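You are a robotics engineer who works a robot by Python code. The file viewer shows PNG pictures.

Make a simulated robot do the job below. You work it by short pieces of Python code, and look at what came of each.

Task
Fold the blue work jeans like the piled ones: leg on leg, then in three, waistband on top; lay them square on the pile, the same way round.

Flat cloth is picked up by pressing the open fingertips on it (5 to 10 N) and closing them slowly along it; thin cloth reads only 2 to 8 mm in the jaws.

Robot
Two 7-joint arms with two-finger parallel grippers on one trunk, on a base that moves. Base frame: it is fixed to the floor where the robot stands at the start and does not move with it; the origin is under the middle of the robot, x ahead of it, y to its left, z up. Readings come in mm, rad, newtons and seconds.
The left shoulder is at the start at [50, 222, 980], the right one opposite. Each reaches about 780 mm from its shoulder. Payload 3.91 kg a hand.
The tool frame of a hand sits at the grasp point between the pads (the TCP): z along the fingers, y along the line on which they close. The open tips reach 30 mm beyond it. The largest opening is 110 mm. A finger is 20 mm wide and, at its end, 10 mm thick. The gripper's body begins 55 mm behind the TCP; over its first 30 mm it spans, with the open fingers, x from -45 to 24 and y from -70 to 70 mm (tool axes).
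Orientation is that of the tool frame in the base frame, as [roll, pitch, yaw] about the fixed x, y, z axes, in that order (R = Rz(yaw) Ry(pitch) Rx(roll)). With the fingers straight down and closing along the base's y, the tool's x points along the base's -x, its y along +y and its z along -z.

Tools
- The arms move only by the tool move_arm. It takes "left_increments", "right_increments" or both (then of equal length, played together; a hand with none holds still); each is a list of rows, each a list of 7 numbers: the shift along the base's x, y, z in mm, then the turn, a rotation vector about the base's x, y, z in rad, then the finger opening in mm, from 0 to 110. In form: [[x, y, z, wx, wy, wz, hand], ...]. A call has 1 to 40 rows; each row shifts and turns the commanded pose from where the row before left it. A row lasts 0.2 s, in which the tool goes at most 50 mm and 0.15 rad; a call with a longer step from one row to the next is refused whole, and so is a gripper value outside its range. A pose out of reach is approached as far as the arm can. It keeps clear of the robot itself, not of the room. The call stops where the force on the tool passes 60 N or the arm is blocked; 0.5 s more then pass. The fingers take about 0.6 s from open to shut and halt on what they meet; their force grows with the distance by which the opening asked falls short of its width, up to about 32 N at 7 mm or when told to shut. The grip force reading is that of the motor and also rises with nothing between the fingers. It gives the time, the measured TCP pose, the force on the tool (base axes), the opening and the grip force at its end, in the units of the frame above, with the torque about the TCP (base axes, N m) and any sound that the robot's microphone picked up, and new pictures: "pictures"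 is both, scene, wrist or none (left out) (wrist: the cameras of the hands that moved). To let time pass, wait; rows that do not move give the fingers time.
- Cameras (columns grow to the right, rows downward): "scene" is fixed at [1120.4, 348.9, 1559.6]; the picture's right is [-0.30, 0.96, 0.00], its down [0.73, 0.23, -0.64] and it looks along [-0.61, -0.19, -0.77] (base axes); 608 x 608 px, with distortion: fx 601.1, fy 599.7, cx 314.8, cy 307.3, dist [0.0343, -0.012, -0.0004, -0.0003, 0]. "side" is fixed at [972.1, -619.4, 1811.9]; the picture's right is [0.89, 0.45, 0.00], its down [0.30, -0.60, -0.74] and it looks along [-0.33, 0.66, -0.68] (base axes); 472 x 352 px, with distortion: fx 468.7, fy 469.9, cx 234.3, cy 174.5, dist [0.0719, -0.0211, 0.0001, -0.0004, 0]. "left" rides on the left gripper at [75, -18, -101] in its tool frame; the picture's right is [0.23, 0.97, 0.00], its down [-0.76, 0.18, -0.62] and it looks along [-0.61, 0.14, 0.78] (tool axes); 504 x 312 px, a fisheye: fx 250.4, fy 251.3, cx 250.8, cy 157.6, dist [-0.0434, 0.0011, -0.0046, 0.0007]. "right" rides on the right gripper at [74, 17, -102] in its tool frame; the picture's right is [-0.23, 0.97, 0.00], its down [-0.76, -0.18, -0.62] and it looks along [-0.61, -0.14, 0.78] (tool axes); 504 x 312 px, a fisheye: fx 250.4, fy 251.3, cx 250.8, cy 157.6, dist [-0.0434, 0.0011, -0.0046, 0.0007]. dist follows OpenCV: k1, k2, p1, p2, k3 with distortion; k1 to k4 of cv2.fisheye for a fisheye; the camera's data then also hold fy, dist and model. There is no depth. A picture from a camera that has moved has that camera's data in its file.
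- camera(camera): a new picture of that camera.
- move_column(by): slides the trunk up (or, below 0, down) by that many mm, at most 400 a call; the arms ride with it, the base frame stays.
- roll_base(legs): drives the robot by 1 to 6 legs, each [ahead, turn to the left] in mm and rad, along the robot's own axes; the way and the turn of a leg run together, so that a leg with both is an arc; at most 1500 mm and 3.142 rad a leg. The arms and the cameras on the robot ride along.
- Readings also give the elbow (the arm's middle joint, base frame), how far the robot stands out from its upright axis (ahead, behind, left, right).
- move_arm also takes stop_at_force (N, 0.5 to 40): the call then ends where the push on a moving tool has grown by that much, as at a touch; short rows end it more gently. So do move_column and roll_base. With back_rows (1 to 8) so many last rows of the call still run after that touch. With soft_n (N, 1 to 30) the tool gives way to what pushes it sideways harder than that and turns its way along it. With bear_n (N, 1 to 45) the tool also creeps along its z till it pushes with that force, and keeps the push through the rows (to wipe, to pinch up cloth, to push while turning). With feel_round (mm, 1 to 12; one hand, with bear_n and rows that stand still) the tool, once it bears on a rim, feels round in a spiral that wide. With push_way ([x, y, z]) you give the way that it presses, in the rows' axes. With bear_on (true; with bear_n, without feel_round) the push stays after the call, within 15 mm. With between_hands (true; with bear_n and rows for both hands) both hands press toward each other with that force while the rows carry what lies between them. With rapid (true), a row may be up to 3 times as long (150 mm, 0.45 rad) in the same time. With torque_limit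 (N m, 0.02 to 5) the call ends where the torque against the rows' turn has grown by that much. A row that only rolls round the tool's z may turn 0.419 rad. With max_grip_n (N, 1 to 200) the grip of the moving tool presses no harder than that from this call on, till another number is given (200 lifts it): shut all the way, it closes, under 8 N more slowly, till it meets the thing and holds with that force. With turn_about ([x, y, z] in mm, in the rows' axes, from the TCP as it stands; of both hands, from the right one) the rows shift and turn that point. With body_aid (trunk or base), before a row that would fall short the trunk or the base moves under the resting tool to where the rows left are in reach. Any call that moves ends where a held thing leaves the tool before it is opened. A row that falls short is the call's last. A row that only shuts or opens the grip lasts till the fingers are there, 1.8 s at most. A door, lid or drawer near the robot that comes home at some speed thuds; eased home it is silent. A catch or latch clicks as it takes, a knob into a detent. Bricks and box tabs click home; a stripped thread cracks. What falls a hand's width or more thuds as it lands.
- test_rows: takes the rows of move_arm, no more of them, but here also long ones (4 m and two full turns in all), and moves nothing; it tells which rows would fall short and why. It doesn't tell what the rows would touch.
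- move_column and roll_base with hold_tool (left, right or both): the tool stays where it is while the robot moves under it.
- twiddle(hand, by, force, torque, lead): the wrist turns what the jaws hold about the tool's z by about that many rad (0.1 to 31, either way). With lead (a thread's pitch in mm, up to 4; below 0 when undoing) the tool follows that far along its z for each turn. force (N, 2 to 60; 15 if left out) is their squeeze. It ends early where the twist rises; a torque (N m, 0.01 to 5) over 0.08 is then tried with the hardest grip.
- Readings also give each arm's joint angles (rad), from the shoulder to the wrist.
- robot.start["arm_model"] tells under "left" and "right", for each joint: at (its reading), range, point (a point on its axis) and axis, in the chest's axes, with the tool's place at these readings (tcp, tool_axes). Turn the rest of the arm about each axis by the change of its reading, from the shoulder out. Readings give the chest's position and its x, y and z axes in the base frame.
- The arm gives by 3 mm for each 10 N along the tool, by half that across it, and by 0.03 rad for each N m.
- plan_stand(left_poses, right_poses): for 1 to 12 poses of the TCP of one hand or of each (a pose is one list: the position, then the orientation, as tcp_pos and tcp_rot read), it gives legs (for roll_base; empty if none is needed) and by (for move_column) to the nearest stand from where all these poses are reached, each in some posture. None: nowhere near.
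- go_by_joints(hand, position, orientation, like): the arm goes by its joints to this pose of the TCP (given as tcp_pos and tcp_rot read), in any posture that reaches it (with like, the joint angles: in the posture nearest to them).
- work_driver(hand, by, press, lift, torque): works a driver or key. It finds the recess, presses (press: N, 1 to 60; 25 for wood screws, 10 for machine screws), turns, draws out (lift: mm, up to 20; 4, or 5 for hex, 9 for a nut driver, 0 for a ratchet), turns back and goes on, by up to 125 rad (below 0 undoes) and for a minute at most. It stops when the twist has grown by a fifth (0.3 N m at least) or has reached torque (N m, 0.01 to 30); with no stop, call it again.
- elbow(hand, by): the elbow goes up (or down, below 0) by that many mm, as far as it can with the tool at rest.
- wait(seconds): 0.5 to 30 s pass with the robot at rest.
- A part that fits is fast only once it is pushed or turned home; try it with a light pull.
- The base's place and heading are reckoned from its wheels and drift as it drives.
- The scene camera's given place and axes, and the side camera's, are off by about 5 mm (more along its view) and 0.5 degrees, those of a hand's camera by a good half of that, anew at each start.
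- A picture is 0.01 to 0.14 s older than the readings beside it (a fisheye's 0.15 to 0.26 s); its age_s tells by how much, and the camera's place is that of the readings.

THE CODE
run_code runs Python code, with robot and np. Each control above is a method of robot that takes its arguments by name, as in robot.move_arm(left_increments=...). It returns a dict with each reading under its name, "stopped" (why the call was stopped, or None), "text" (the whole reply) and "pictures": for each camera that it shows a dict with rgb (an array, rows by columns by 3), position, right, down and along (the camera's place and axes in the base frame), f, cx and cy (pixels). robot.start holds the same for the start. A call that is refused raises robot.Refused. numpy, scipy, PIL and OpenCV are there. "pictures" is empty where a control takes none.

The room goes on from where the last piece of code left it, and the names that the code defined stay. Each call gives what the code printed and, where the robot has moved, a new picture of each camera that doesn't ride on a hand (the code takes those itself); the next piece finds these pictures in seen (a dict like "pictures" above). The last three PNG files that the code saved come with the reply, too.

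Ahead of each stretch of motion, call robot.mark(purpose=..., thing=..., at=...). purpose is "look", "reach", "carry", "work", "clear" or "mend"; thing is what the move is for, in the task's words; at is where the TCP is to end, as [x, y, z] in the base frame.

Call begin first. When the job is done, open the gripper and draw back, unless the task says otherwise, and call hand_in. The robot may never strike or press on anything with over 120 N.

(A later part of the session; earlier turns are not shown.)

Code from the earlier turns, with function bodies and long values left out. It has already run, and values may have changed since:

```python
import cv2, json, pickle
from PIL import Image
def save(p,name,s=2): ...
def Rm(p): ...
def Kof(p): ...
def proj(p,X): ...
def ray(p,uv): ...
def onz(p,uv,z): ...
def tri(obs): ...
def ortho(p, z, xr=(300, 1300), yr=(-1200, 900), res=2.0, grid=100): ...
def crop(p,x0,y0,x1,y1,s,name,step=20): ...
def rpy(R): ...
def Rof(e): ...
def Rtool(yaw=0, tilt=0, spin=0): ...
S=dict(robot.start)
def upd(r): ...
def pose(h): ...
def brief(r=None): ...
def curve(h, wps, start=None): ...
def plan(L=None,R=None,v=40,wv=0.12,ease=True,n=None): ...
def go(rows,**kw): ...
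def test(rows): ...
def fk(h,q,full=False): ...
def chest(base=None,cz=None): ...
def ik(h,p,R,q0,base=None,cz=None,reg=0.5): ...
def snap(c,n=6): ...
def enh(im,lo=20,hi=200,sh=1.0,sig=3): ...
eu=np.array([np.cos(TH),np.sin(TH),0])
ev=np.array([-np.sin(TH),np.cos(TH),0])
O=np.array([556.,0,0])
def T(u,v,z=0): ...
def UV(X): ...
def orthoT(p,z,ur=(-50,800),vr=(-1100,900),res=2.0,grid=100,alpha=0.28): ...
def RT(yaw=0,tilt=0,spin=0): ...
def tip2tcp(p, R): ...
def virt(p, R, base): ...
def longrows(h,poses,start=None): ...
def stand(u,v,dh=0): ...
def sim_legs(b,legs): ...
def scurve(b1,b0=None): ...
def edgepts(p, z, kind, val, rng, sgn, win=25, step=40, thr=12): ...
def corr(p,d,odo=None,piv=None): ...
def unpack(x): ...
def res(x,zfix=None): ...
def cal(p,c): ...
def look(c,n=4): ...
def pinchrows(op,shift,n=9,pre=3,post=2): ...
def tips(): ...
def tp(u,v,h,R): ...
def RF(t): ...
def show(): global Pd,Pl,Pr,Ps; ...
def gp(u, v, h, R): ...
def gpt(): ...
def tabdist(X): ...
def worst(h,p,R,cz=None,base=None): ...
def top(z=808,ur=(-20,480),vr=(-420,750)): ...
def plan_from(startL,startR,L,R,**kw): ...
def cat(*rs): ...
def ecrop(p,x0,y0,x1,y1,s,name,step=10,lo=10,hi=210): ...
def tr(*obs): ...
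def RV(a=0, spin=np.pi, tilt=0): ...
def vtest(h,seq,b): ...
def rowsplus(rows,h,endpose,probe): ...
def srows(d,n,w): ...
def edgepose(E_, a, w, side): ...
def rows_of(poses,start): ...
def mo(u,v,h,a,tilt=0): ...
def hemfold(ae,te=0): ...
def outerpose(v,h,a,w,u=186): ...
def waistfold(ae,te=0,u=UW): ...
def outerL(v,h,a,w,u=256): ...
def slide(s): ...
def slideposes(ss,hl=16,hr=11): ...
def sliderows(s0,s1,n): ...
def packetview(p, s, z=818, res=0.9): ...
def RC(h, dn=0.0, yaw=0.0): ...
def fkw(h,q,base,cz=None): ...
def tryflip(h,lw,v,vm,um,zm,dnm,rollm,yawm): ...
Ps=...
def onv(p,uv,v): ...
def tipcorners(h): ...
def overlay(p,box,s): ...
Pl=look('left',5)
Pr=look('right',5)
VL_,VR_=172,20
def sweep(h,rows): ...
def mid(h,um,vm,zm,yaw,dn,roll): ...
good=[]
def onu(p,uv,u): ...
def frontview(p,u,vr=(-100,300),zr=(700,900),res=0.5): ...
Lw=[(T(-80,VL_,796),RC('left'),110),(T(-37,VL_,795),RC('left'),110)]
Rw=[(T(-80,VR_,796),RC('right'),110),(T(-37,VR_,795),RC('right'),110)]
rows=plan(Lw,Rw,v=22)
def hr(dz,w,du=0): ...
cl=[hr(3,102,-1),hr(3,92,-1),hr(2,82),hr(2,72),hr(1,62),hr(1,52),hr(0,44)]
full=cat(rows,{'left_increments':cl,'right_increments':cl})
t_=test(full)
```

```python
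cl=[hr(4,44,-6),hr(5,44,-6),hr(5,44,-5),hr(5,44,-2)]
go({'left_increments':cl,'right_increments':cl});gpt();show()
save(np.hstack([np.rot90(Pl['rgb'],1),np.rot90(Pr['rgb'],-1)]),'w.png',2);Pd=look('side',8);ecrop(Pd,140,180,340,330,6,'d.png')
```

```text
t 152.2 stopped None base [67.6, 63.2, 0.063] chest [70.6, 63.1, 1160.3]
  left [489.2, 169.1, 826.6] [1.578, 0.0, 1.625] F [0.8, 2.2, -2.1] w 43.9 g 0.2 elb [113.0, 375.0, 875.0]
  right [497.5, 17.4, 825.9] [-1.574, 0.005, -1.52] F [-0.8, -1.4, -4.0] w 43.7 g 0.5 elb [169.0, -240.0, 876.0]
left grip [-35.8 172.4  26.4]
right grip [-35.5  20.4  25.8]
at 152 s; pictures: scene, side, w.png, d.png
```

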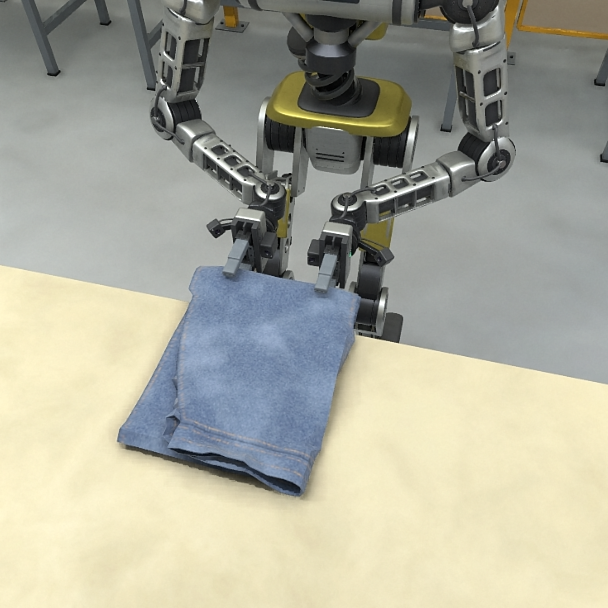

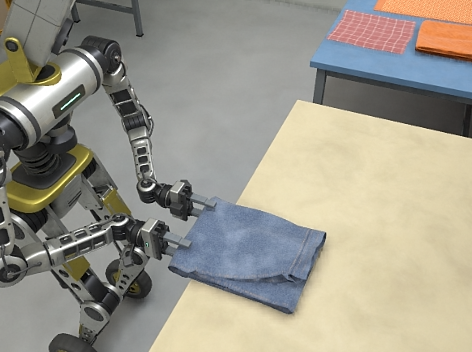

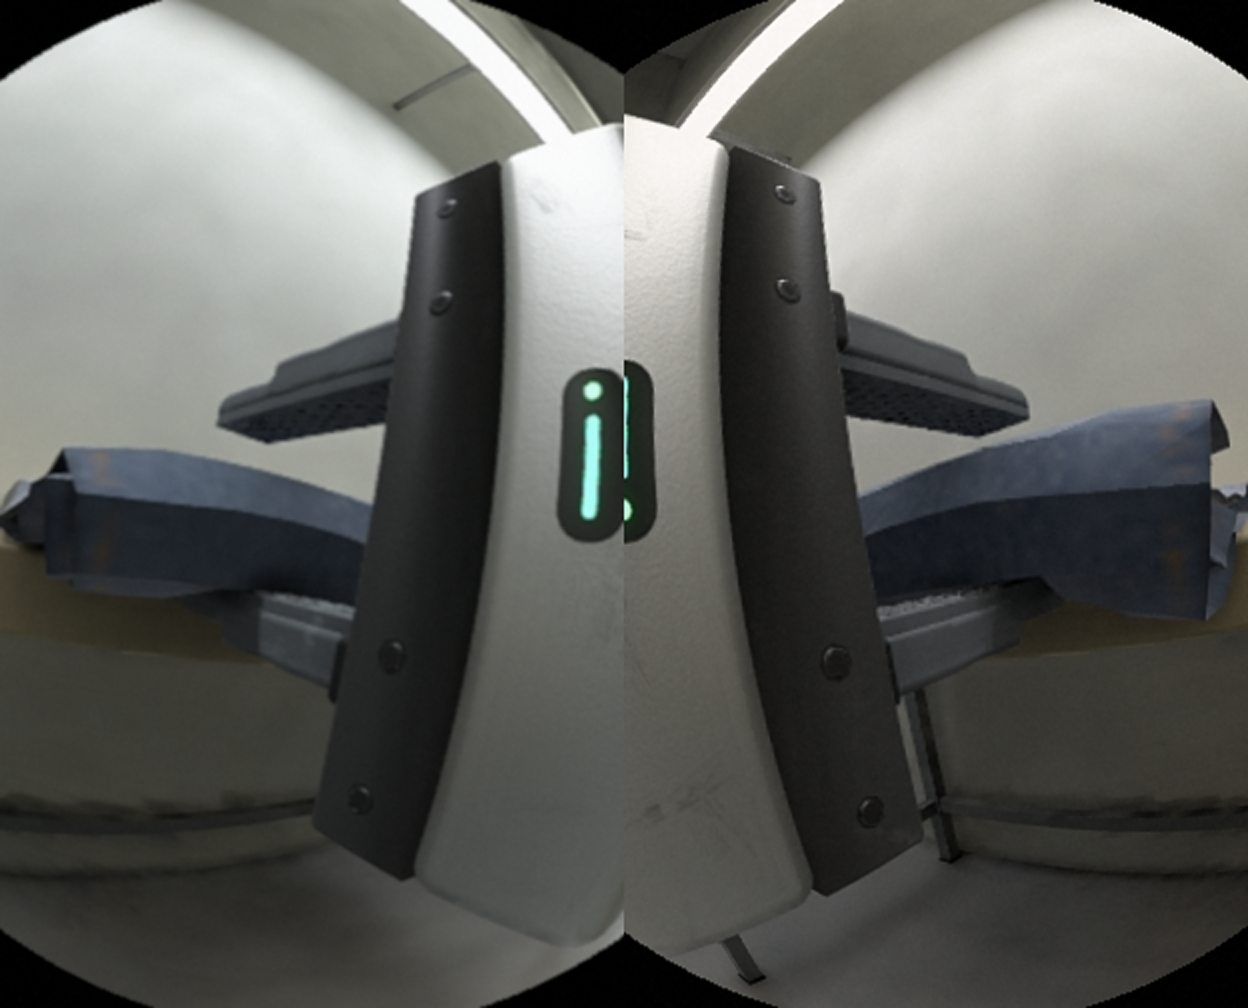

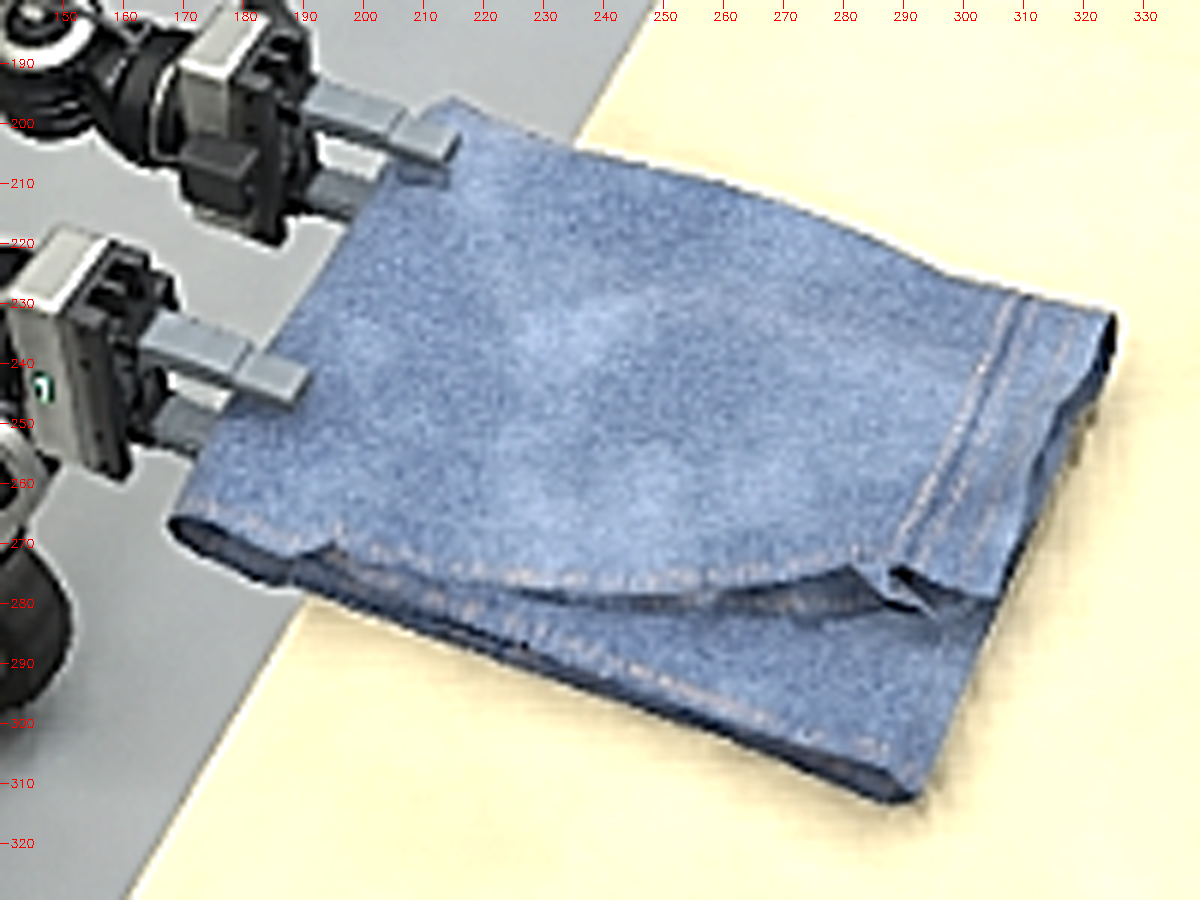

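```python
cl=[hr(-1.5,44,6),hr(-0.5,44,6),hr(0,44,5),hr(-4,36),hr(-4,28),hr(-4,20),hr(-3,12),hr(0,0),hr(0,0)]
robot.mark(purpose='work',thing='clamp all layers of the folded jeans',at=[float(x) for x in T(-41,VL_,809)])
go({'left_increments':cl,'right_increments':cl});gpt();show()
save(np.hstack([np.rot90(Pl['rgb'],1),np.rot90(Pr['rgb'],-1)]),'w.png',2);Pd=look('side',8);ecrop(Pd,140,180,340,330,6,'d.png');top(815,(-150,400),(-200,400))
```

```text
t 155.3 stopped None base [67.7, 63.2, 0.063] chest [70.4, 63.1, 1160.3]
  left [505.2, 169.1, 809.9] [1.578, 0.002, 1.625] F [-1.9, 1.7, -0.3] w 10.4 g 30.1 elb [126.0, 367.0, 873.0]
  right [514.1, 17.9, 808.9] [-1.569, 0.007, -1.517] F [-1.2, -1.1, -0.9] w 13.7 g 32.2 elb [179.0, -233.0, 876.0]
left grip [-19.8 171.6   9.7]
right grip [-18.9  20.1   8.9]
at 156 s; pictures: scene, side, w.png, d.png, o.png
```

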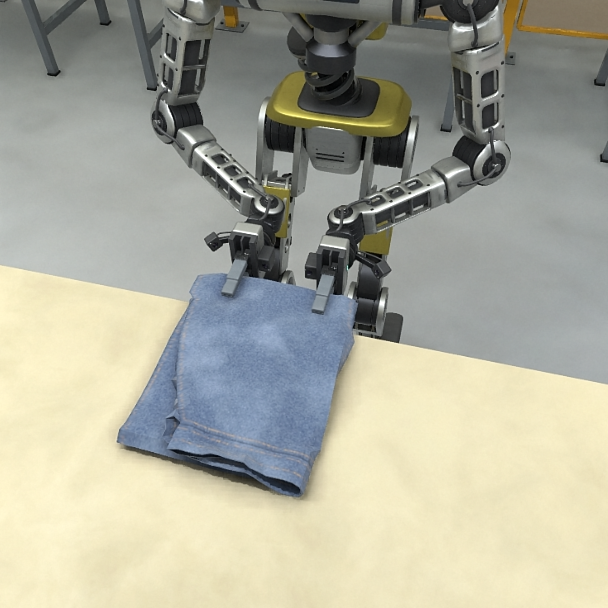

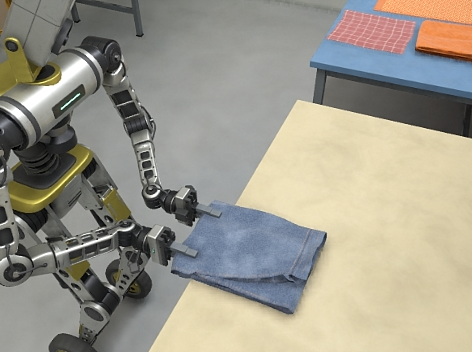

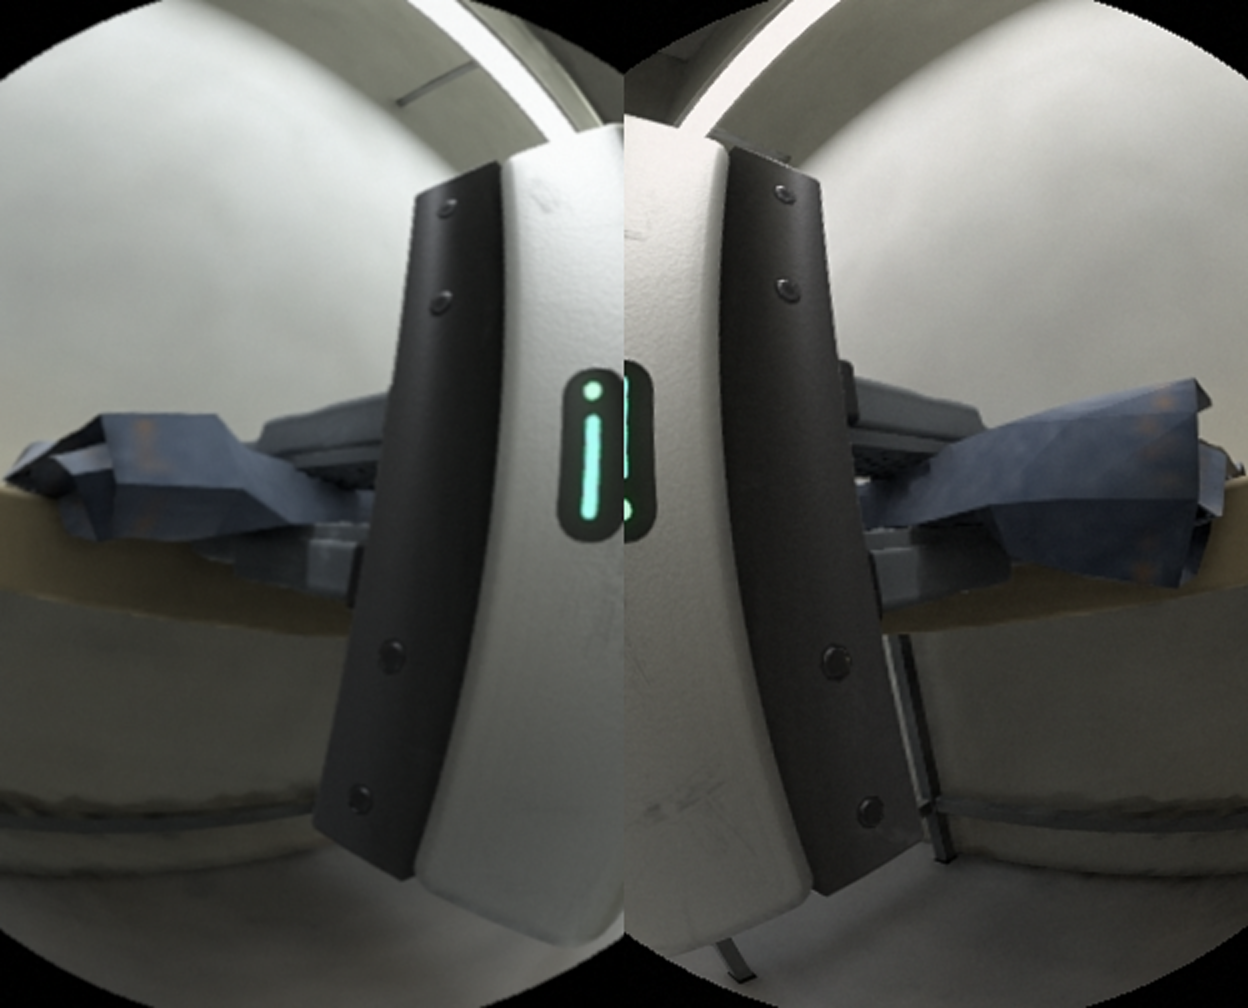

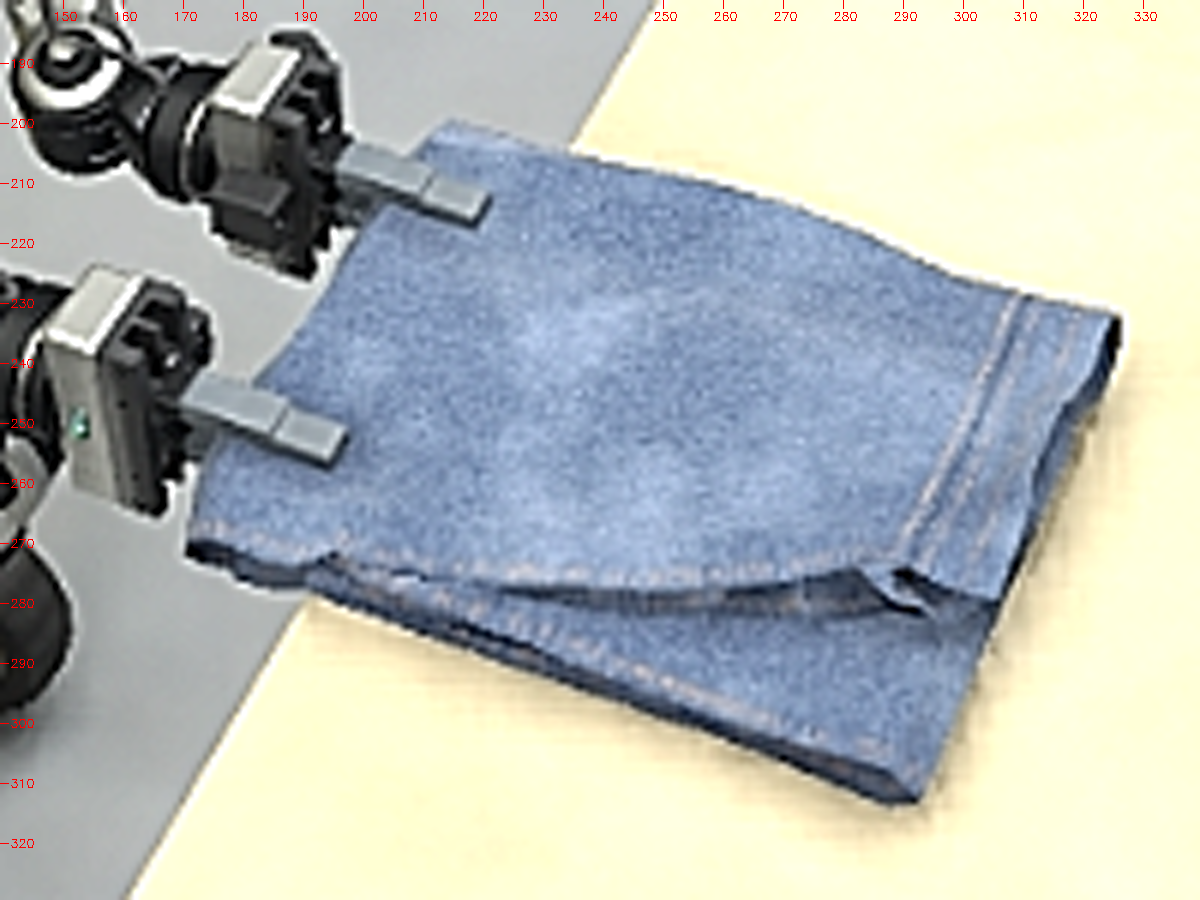

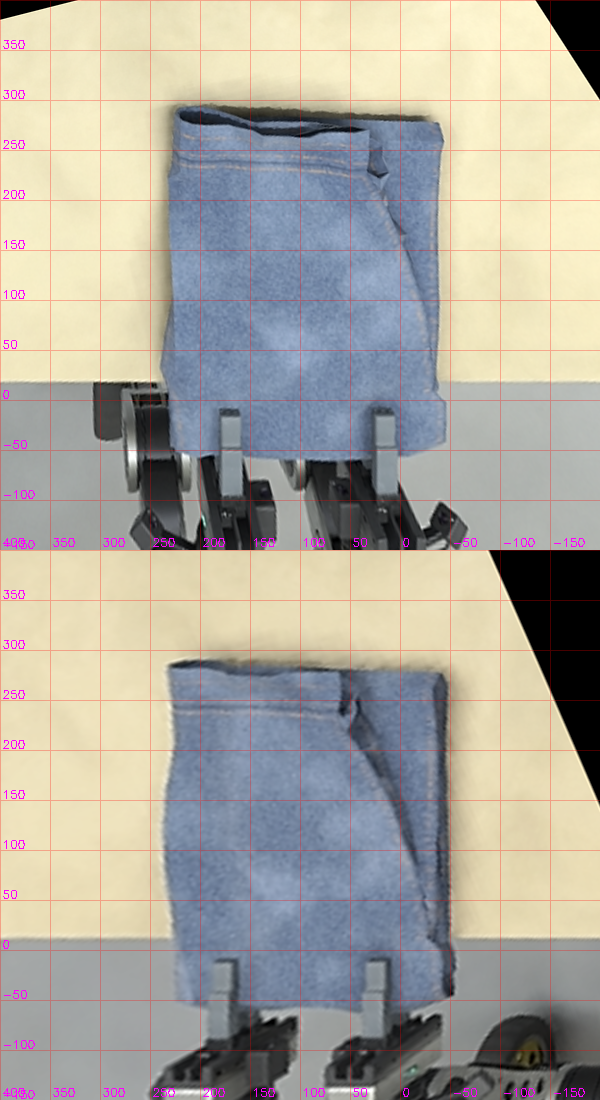

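```python
import inspect
show()
print(brief if not callable(brief) else '')
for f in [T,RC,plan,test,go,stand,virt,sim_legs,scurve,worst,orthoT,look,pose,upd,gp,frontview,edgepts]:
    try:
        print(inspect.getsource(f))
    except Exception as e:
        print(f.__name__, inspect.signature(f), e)
print(S.keys())
print(S['text'] if 'text' in S else '')
```

```text
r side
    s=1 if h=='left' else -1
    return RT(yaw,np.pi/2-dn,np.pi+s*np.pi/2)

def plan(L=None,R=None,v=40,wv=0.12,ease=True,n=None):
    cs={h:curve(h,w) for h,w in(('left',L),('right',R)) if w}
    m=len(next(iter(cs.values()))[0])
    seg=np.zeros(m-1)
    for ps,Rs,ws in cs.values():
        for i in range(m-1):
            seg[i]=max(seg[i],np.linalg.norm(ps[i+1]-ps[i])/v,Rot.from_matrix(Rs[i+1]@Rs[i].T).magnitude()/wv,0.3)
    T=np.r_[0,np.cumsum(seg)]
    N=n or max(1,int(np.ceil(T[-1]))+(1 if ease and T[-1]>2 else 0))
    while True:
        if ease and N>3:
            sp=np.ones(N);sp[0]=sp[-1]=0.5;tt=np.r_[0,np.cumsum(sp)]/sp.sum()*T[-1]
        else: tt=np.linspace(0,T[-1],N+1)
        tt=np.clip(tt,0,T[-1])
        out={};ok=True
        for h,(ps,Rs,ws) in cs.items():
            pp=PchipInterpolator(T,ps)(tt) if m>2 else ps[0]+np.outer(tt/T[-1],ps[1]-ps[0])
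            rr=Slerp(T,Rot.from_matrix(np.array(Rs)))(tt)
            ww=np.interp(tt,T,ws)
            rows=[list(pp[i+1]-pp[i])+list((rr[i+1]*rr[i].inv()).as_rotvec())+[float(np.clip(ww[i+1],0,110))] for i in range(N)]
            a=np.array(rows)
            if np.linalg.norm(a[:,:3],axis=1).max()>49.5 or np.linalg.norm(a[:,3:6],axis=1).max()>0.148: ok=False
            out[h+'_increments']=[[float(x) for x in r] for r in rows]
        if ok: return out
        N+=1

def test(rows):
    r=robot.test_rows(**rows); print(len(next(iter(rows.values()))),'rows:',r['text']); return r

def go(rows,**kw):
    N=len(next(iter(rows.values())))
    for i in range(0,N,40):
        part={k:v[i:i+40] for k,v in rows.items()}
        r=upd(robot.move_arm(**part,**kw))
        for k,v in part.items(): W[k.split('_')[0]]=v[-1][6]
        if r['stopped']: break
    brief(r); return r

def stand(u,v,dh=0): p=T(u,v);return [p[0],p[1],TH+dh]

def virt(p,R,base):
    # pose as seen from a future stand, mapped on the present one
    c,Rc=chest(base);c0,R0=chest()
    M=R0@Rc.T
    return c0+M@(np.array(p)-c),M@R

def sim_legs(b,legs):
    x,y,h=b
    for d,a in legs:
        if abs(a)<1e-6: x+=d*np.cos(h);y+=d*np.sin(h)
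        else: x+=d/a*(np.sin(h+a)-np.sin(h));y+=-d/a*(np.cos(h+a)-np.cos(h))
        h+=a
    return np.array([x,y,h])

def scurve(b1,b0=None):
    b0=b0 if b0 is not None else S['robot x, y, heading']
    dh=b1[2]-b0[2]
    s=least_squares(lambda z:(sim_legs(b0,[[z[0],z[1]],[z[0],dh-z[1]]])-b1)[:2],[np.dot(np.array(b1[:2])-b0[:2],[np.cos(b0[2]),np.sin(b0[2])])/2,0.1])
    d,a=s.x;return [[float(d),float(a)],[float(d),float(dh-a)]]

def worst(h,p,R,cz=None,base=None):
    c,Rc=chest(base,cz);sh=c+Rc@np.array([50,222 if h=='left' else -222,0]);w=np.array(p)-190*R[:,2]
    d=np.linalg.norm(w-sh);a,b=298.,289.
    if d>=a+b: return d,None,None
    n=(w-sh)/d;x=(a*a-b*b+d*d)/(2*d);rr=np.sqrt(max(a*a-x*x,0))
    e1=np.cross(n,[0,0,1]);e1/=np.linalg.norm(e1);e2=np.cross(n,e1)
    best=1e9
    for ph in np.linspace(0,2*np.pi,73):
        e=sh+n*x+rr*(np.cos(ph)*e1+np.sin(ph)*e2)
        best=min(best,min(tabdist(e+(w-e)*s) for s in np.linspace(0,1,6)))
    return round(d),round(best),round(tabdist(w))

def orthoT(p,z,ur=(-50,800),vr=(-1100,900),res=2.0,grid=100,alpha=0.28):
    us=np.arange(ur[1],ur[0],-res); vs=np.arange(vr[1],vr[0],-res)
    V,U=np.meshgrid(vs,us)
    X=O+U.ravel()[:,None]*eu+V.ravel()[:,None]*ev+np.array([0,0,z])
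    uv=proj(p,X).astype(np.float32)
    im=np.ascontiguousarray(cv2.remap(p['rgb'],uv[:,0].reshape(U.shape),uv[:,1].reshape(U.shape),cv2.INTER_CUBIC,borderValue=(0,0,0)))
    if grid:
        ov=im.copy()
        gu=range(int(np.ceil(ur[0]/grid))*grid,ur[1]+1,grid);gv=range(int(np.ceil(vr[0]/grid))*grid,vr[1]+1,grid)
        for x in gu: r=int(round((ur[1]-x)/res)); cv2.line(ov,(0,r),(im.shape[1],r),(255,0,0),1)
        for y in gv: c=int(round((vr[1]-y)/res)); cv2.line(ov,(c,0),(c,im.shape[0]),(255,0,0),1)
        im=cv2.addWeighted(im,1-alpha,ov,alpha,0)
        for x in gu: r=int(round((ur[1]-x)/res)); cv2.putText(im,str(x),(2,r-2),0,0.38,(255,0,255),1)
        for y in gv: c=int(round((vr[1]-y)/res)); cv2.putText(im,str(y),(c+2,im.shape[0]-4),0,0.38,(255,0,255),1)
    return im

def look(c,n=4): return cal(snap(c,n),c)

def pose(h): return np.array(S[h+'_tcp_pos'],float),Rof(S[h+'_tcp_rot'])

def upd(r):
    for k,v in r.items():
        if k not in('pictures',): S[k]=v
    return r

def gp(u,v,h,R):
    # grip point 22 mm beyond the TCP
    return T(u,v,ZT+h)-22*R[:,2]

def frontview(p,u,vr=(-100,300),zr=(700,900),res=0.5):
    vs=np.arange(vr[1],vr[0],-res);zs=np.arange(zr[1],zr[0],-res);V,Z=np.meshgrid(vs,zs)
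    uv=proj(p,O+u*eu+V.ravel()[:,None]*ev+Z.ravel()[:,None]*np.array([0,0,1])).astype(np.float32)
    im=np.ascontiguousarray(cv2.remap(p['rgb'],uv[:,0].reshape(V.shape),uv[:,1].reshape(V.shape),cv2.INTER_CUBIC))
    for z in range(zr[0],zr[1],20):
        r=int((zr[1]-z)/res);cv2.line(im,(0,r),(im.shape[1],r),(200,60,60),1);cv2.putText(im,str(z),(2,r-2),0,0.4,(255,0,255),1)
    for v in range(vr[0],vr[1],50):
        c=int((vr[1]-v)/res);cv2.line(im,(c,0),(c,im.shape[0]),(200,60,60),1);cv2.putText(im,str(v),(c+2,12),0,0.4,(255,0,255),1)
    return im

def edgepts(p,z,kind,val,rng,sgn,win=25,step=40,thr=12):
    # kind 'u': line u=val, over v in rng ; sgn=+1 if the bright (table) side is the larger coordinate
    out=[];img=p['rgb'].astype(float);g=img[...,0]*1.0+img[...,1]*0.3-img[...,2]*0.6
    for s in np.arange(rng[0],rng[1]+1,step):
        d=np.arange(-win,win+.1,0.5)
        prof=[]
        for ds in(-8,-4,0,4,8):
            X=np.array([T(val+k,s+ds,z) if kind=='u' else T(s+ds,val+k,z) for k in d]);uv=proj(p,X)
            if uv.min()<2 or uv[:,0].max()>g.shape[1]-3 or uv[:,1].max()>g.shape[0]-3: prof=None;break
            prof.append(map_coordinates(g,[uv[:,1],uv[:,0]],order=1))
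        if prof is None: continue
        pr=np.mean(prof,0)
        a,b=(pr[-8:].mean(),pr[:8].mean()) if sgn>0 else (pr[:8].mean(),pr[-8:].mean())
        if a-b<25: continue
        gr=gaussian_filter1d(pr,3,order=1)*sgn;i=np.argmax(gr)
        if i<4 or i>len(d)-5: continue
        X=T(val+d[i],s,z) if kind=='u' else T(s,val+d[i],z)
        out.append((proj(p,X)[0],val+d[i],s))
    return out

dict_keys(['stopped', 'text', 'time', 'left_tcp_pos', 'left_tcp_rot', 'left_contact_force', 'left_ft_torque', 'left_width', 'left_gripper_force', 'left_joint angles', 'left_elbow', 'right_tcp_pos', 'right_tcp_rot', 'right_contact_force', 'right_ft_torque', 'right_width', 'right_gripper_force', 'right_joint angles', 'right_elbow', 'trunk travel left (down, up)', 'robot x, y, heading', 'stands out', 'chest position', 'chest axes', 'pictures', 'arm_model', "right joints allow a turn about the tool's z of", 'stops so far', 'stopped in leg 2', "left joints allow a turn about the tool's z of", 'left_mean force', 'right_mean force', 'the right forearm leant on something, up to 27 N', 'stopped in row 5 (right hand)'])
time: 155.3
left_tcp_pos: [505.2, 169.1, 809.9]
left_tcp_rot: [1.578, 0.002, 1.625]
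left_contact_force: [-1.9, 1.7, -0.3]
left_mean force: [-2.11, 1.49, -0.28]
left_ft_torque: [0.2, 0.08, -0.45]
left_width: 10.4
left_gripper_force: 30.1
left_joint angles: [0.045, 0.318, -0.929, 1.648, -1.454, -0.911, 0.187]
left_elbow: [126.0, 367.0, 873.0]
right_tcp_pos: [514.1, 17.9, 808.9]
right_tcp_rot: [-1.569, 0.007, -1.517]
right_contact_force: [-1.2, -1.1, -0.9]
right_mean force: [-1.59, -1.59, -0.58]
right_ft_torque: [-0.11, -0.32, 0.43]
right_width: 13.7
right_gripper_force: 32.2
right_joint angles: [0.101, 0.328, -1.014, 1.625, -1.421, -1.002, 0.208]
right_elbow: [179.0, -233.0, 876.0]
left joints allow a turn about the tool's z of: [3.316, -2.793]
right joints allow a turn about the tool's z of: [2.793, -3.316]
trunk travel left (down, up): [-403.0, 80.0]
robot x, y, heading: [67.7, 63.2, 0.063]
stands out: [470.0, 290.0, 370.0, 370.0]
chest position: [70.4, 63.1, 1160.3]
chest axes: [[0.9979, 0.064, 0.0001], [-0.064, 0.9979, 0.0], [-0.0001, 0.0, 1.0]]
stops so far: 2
at 156 s; pictures: w.png, d.png
```

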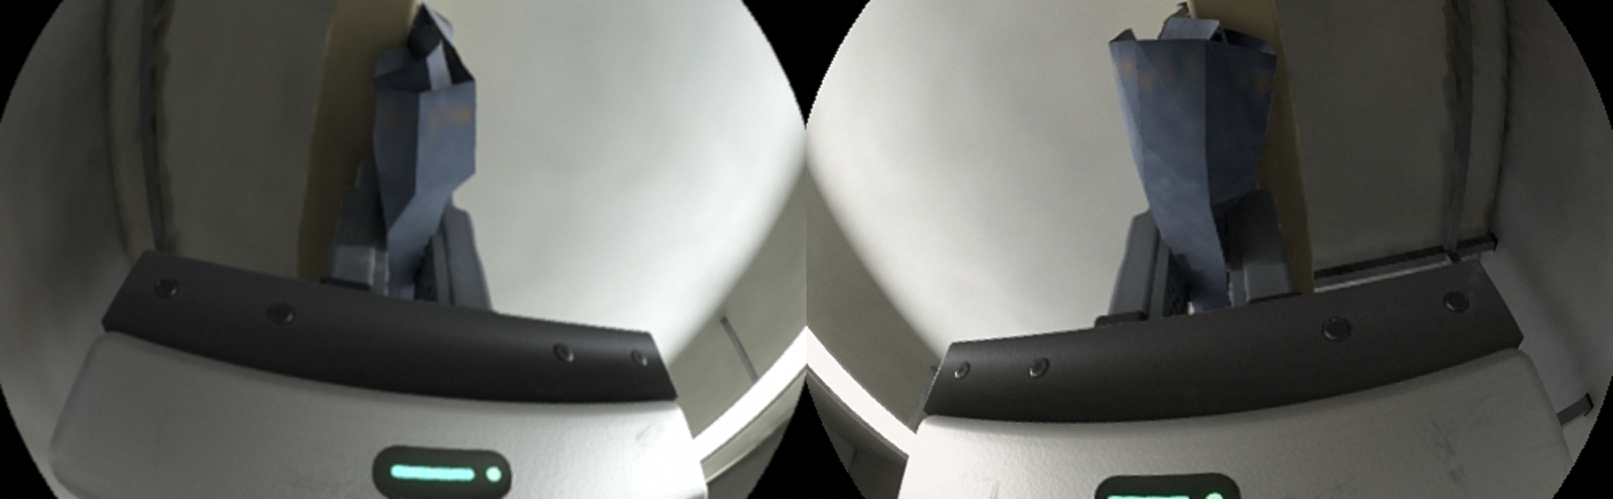

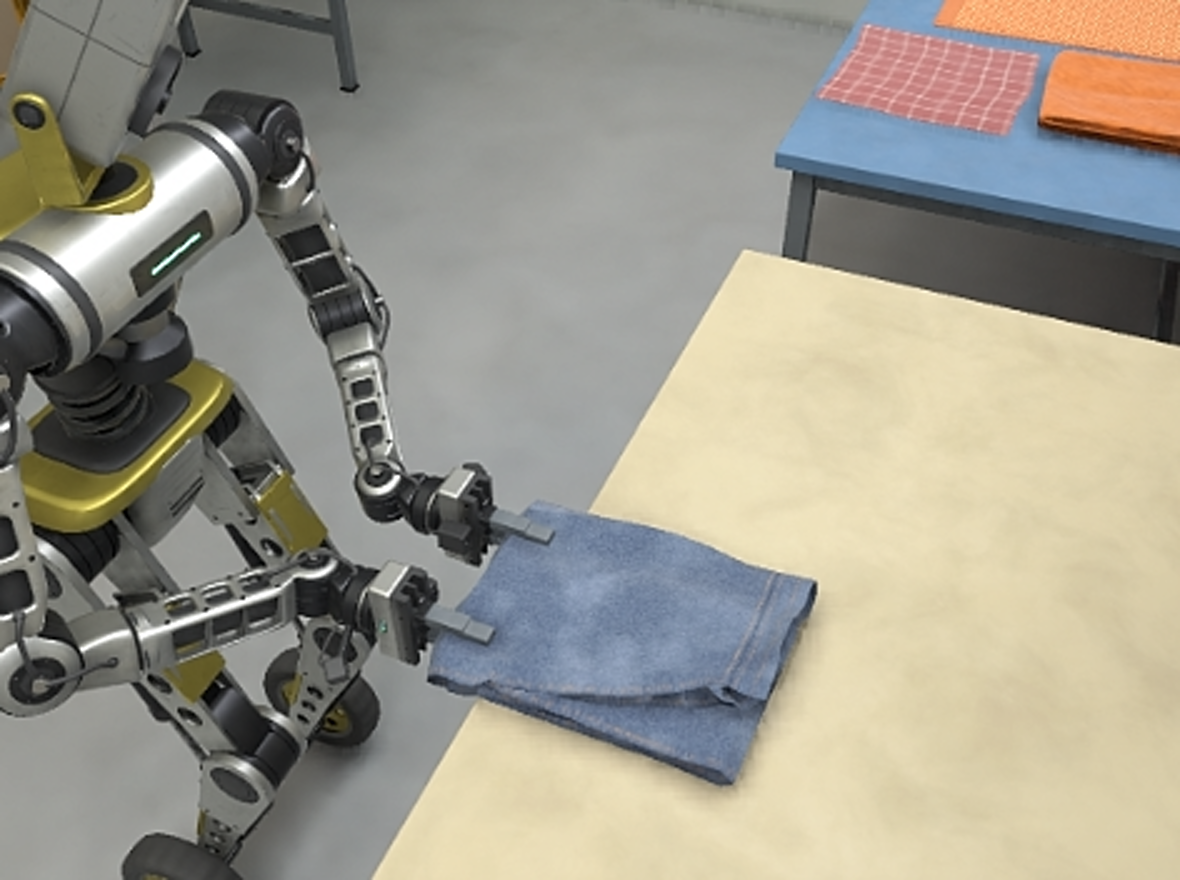

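```python
vL,vR=171.6,20.1
def both(wps):
    return plan(L=[(T(u,vL+dv,z),RC('left',dn),0) for u,dv,z,dn in wps],R=[(T(u,vR+dv,z-1),RC('right',dn),0) for u,dv,z,dn in wps],v=30,wv=0.08)
r1=both([(-41,0,845,0.03),(-28,0,900,0.15),(0,0,960,0.32)])
test(r1)
print(np.round(np.array(r1['left_increments']),2))
r2=both([(-41,0,845,0.03),(-28,0,900,0.15),(0,0,960,0.32),(45,0,1060,0.6),(70,0,1130,0.8)])
test(r2)
```

```text
7 rows: every row is in reach
[[ 0.14  0.02 13.24  0.    0.01 -0.    0.  ]
 [ 0.96  0.11 26.16 -0.    0.02 -0.    0.  ]
 [ 5.05  0.27 25.89 -0.    0.06 -0.    0.  ]
 [ 7.79  0.4  25.24 -0.    0.06 -0.    0.  ]
 [ 9.29  0.49 24.37 -0.    0.07 -0.    0.  ]
 [11.84  0.62 23.66 -0.    0.07 -0.    0.  ]
 [ 6.7   0.35 11.54 -0.    0.03  0.    0.  ]]
13 rows: every row is in reach
at 156 s; pictures: scene, side
```

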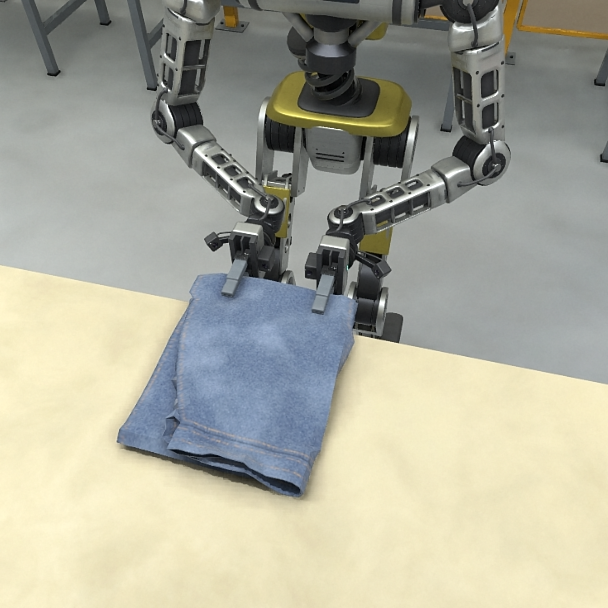

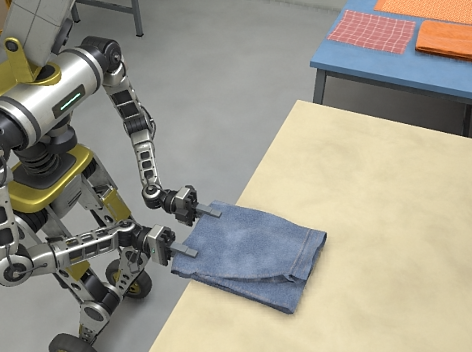

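```python
robot.mark(purpose='carry',thing='folded blue work jeans',at=[float(x) for x in T(70,96,1130)])
r=go(r1)
show()
```

```text
t 157.5 stopped None base [67.6, 63.2, 0.063] chest [70.8, 63.1, 1160.2]
  left [548.0, 171.7, 959.5] [1.883, 0.0, 1.621] F [-0.2, 0.7, -0.9] w 10.3 g 30.5 elb [200.0, 357.0, 885.0]
  right [555.5, 20.6, 958.2] [-1.89, -0.004, -1.513] F [-0.3, -1.5, -4.4] w 13.7 g 32.2 elb [245.0, -213.0, 889.0]
at 158 s; pictures: scene, side, w.png, d.png
```

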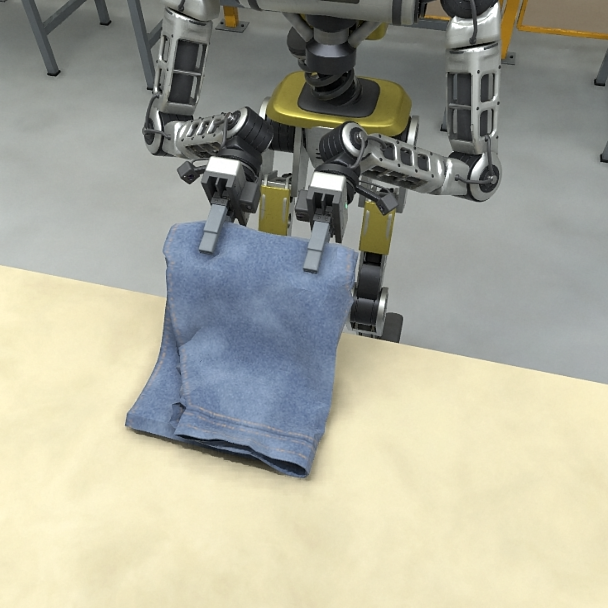

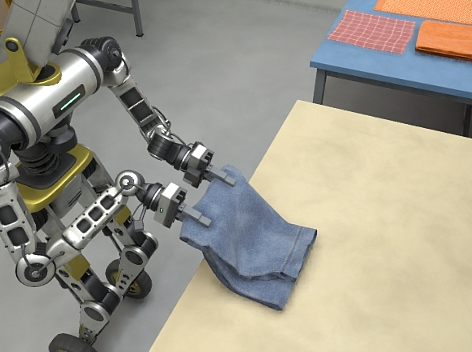

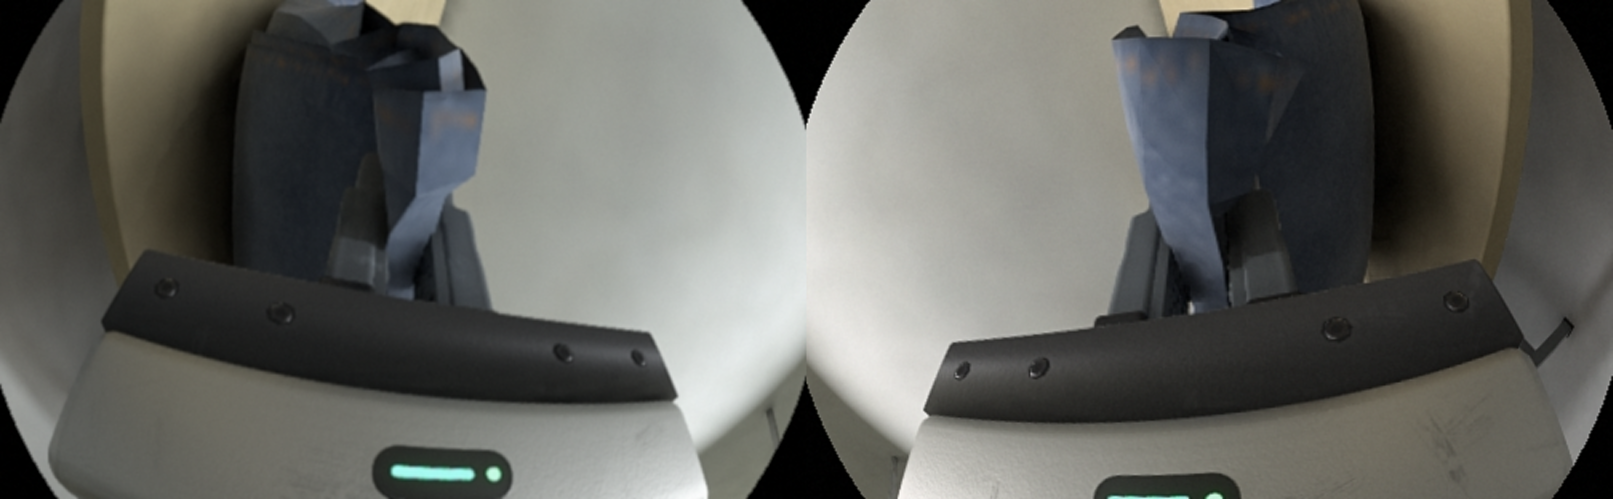

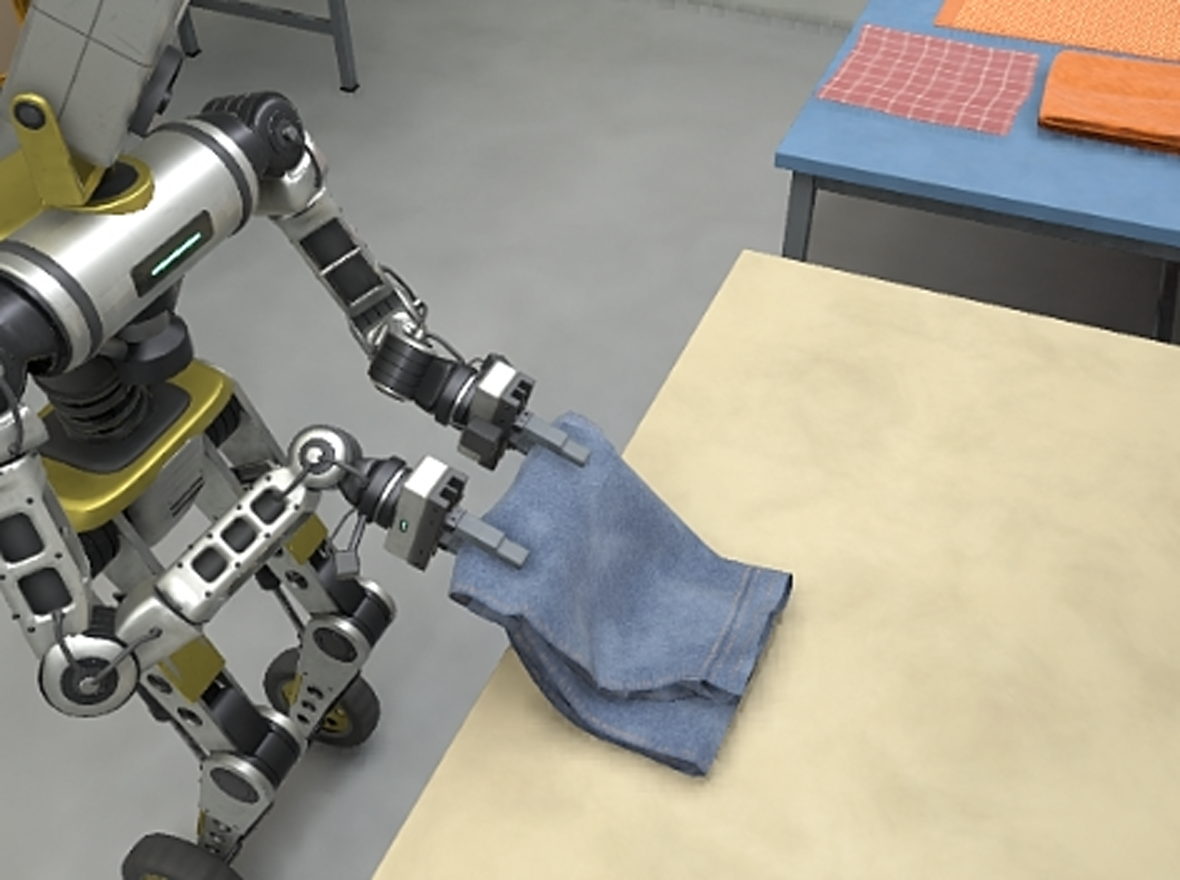

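```python
r2=both([(45,0,1060,0.6),(70,0,1150,0.85)])
t=test(r2)
if 'every row' in t['text']:
    r=go(r2)
    show()
```

```text
8 rows: every row is in reach
t 160.0 stopped None base [67.6, 63.2, 0.063] chest [71.0, 63.0, 1161.1]
  left [617.3, 175.0, 1149.7] [2.421, 0.004, 1.627] F [0.1, 0.3, -3.1] w 9.9 g 28.9 elb [389.0, 323.0, 1071.0]
  right [625.0, 23.6, 1149.0] [-2.417, 0.0, -1.524] F [-0.3, -1.6, -3.2] w 13.7 g 32.0 elb [421.0, -158.0, 1076.0]
at 162 s; pictures: scene, side, w.png, d.png
```

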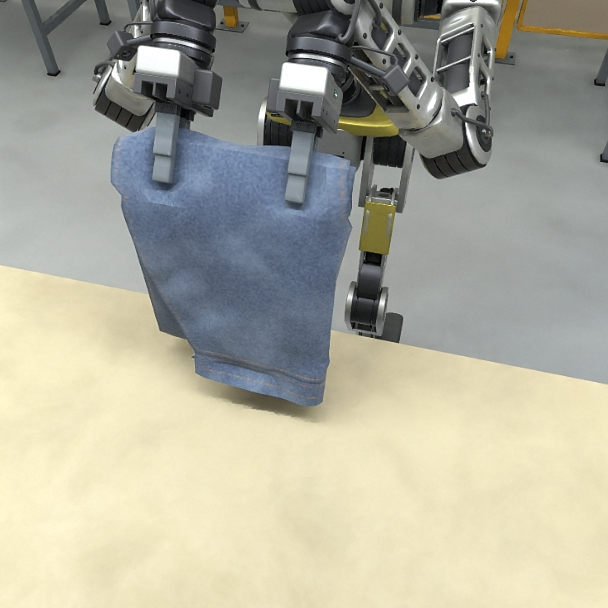

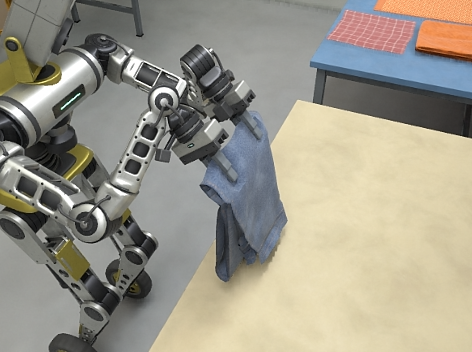

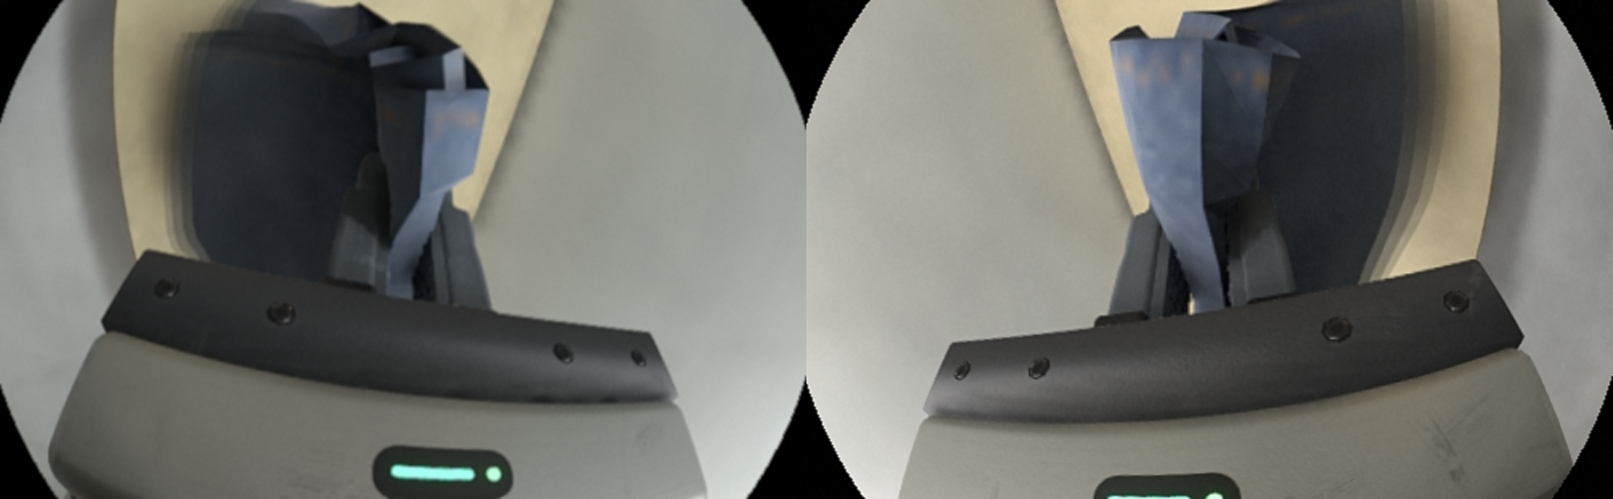

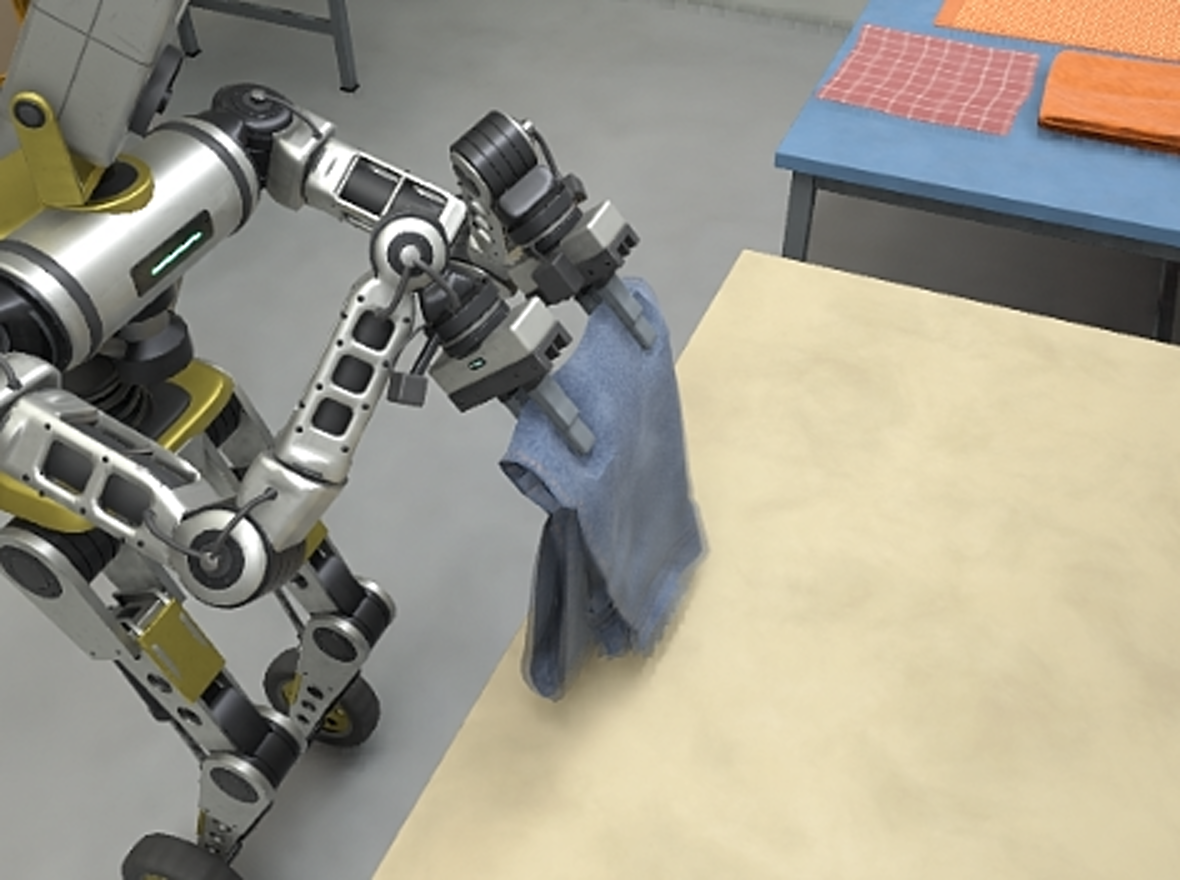

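```python
show()
from PIL import Image
def up(p,x0,y0,x1,y1,k):
    im=cv2.resize(p['rgb'][y0:y1,x0:x1],None,fx=k,fy=k,interpolation=cv2.INTER_CUBIC)
    for x in range((x0//20+1)*20,x1,20): cv2.line(im,(int((x-x0+.5)*k),0),(int((x-x0+.5)*k),8),(255,0,0),1);cv2.putText(im,str(x),(int((x-x0+.5)*k)-10,20),0,0.4,(255,0,0),1)
    for y in range((y0//20+1)*20,y1,20): cv2.line(im,(0,int((y-y0+.5)*k)),(8,int((y-y0+.5)*k)),(255,0,0),1);cv2.putText(im,str(y),(10,int((y-y0+.5)*k)+4),0,0.4,(255,0,0),1)
    return im
a=up(Ps,90,110,390,440,3);b=up(Pd,170,100,335,298,5)
Image.fromarray(np.hstack([a,b])).save('a.png')
```

```text
at 165 s; pictures: w.png, d.png, a.png
```

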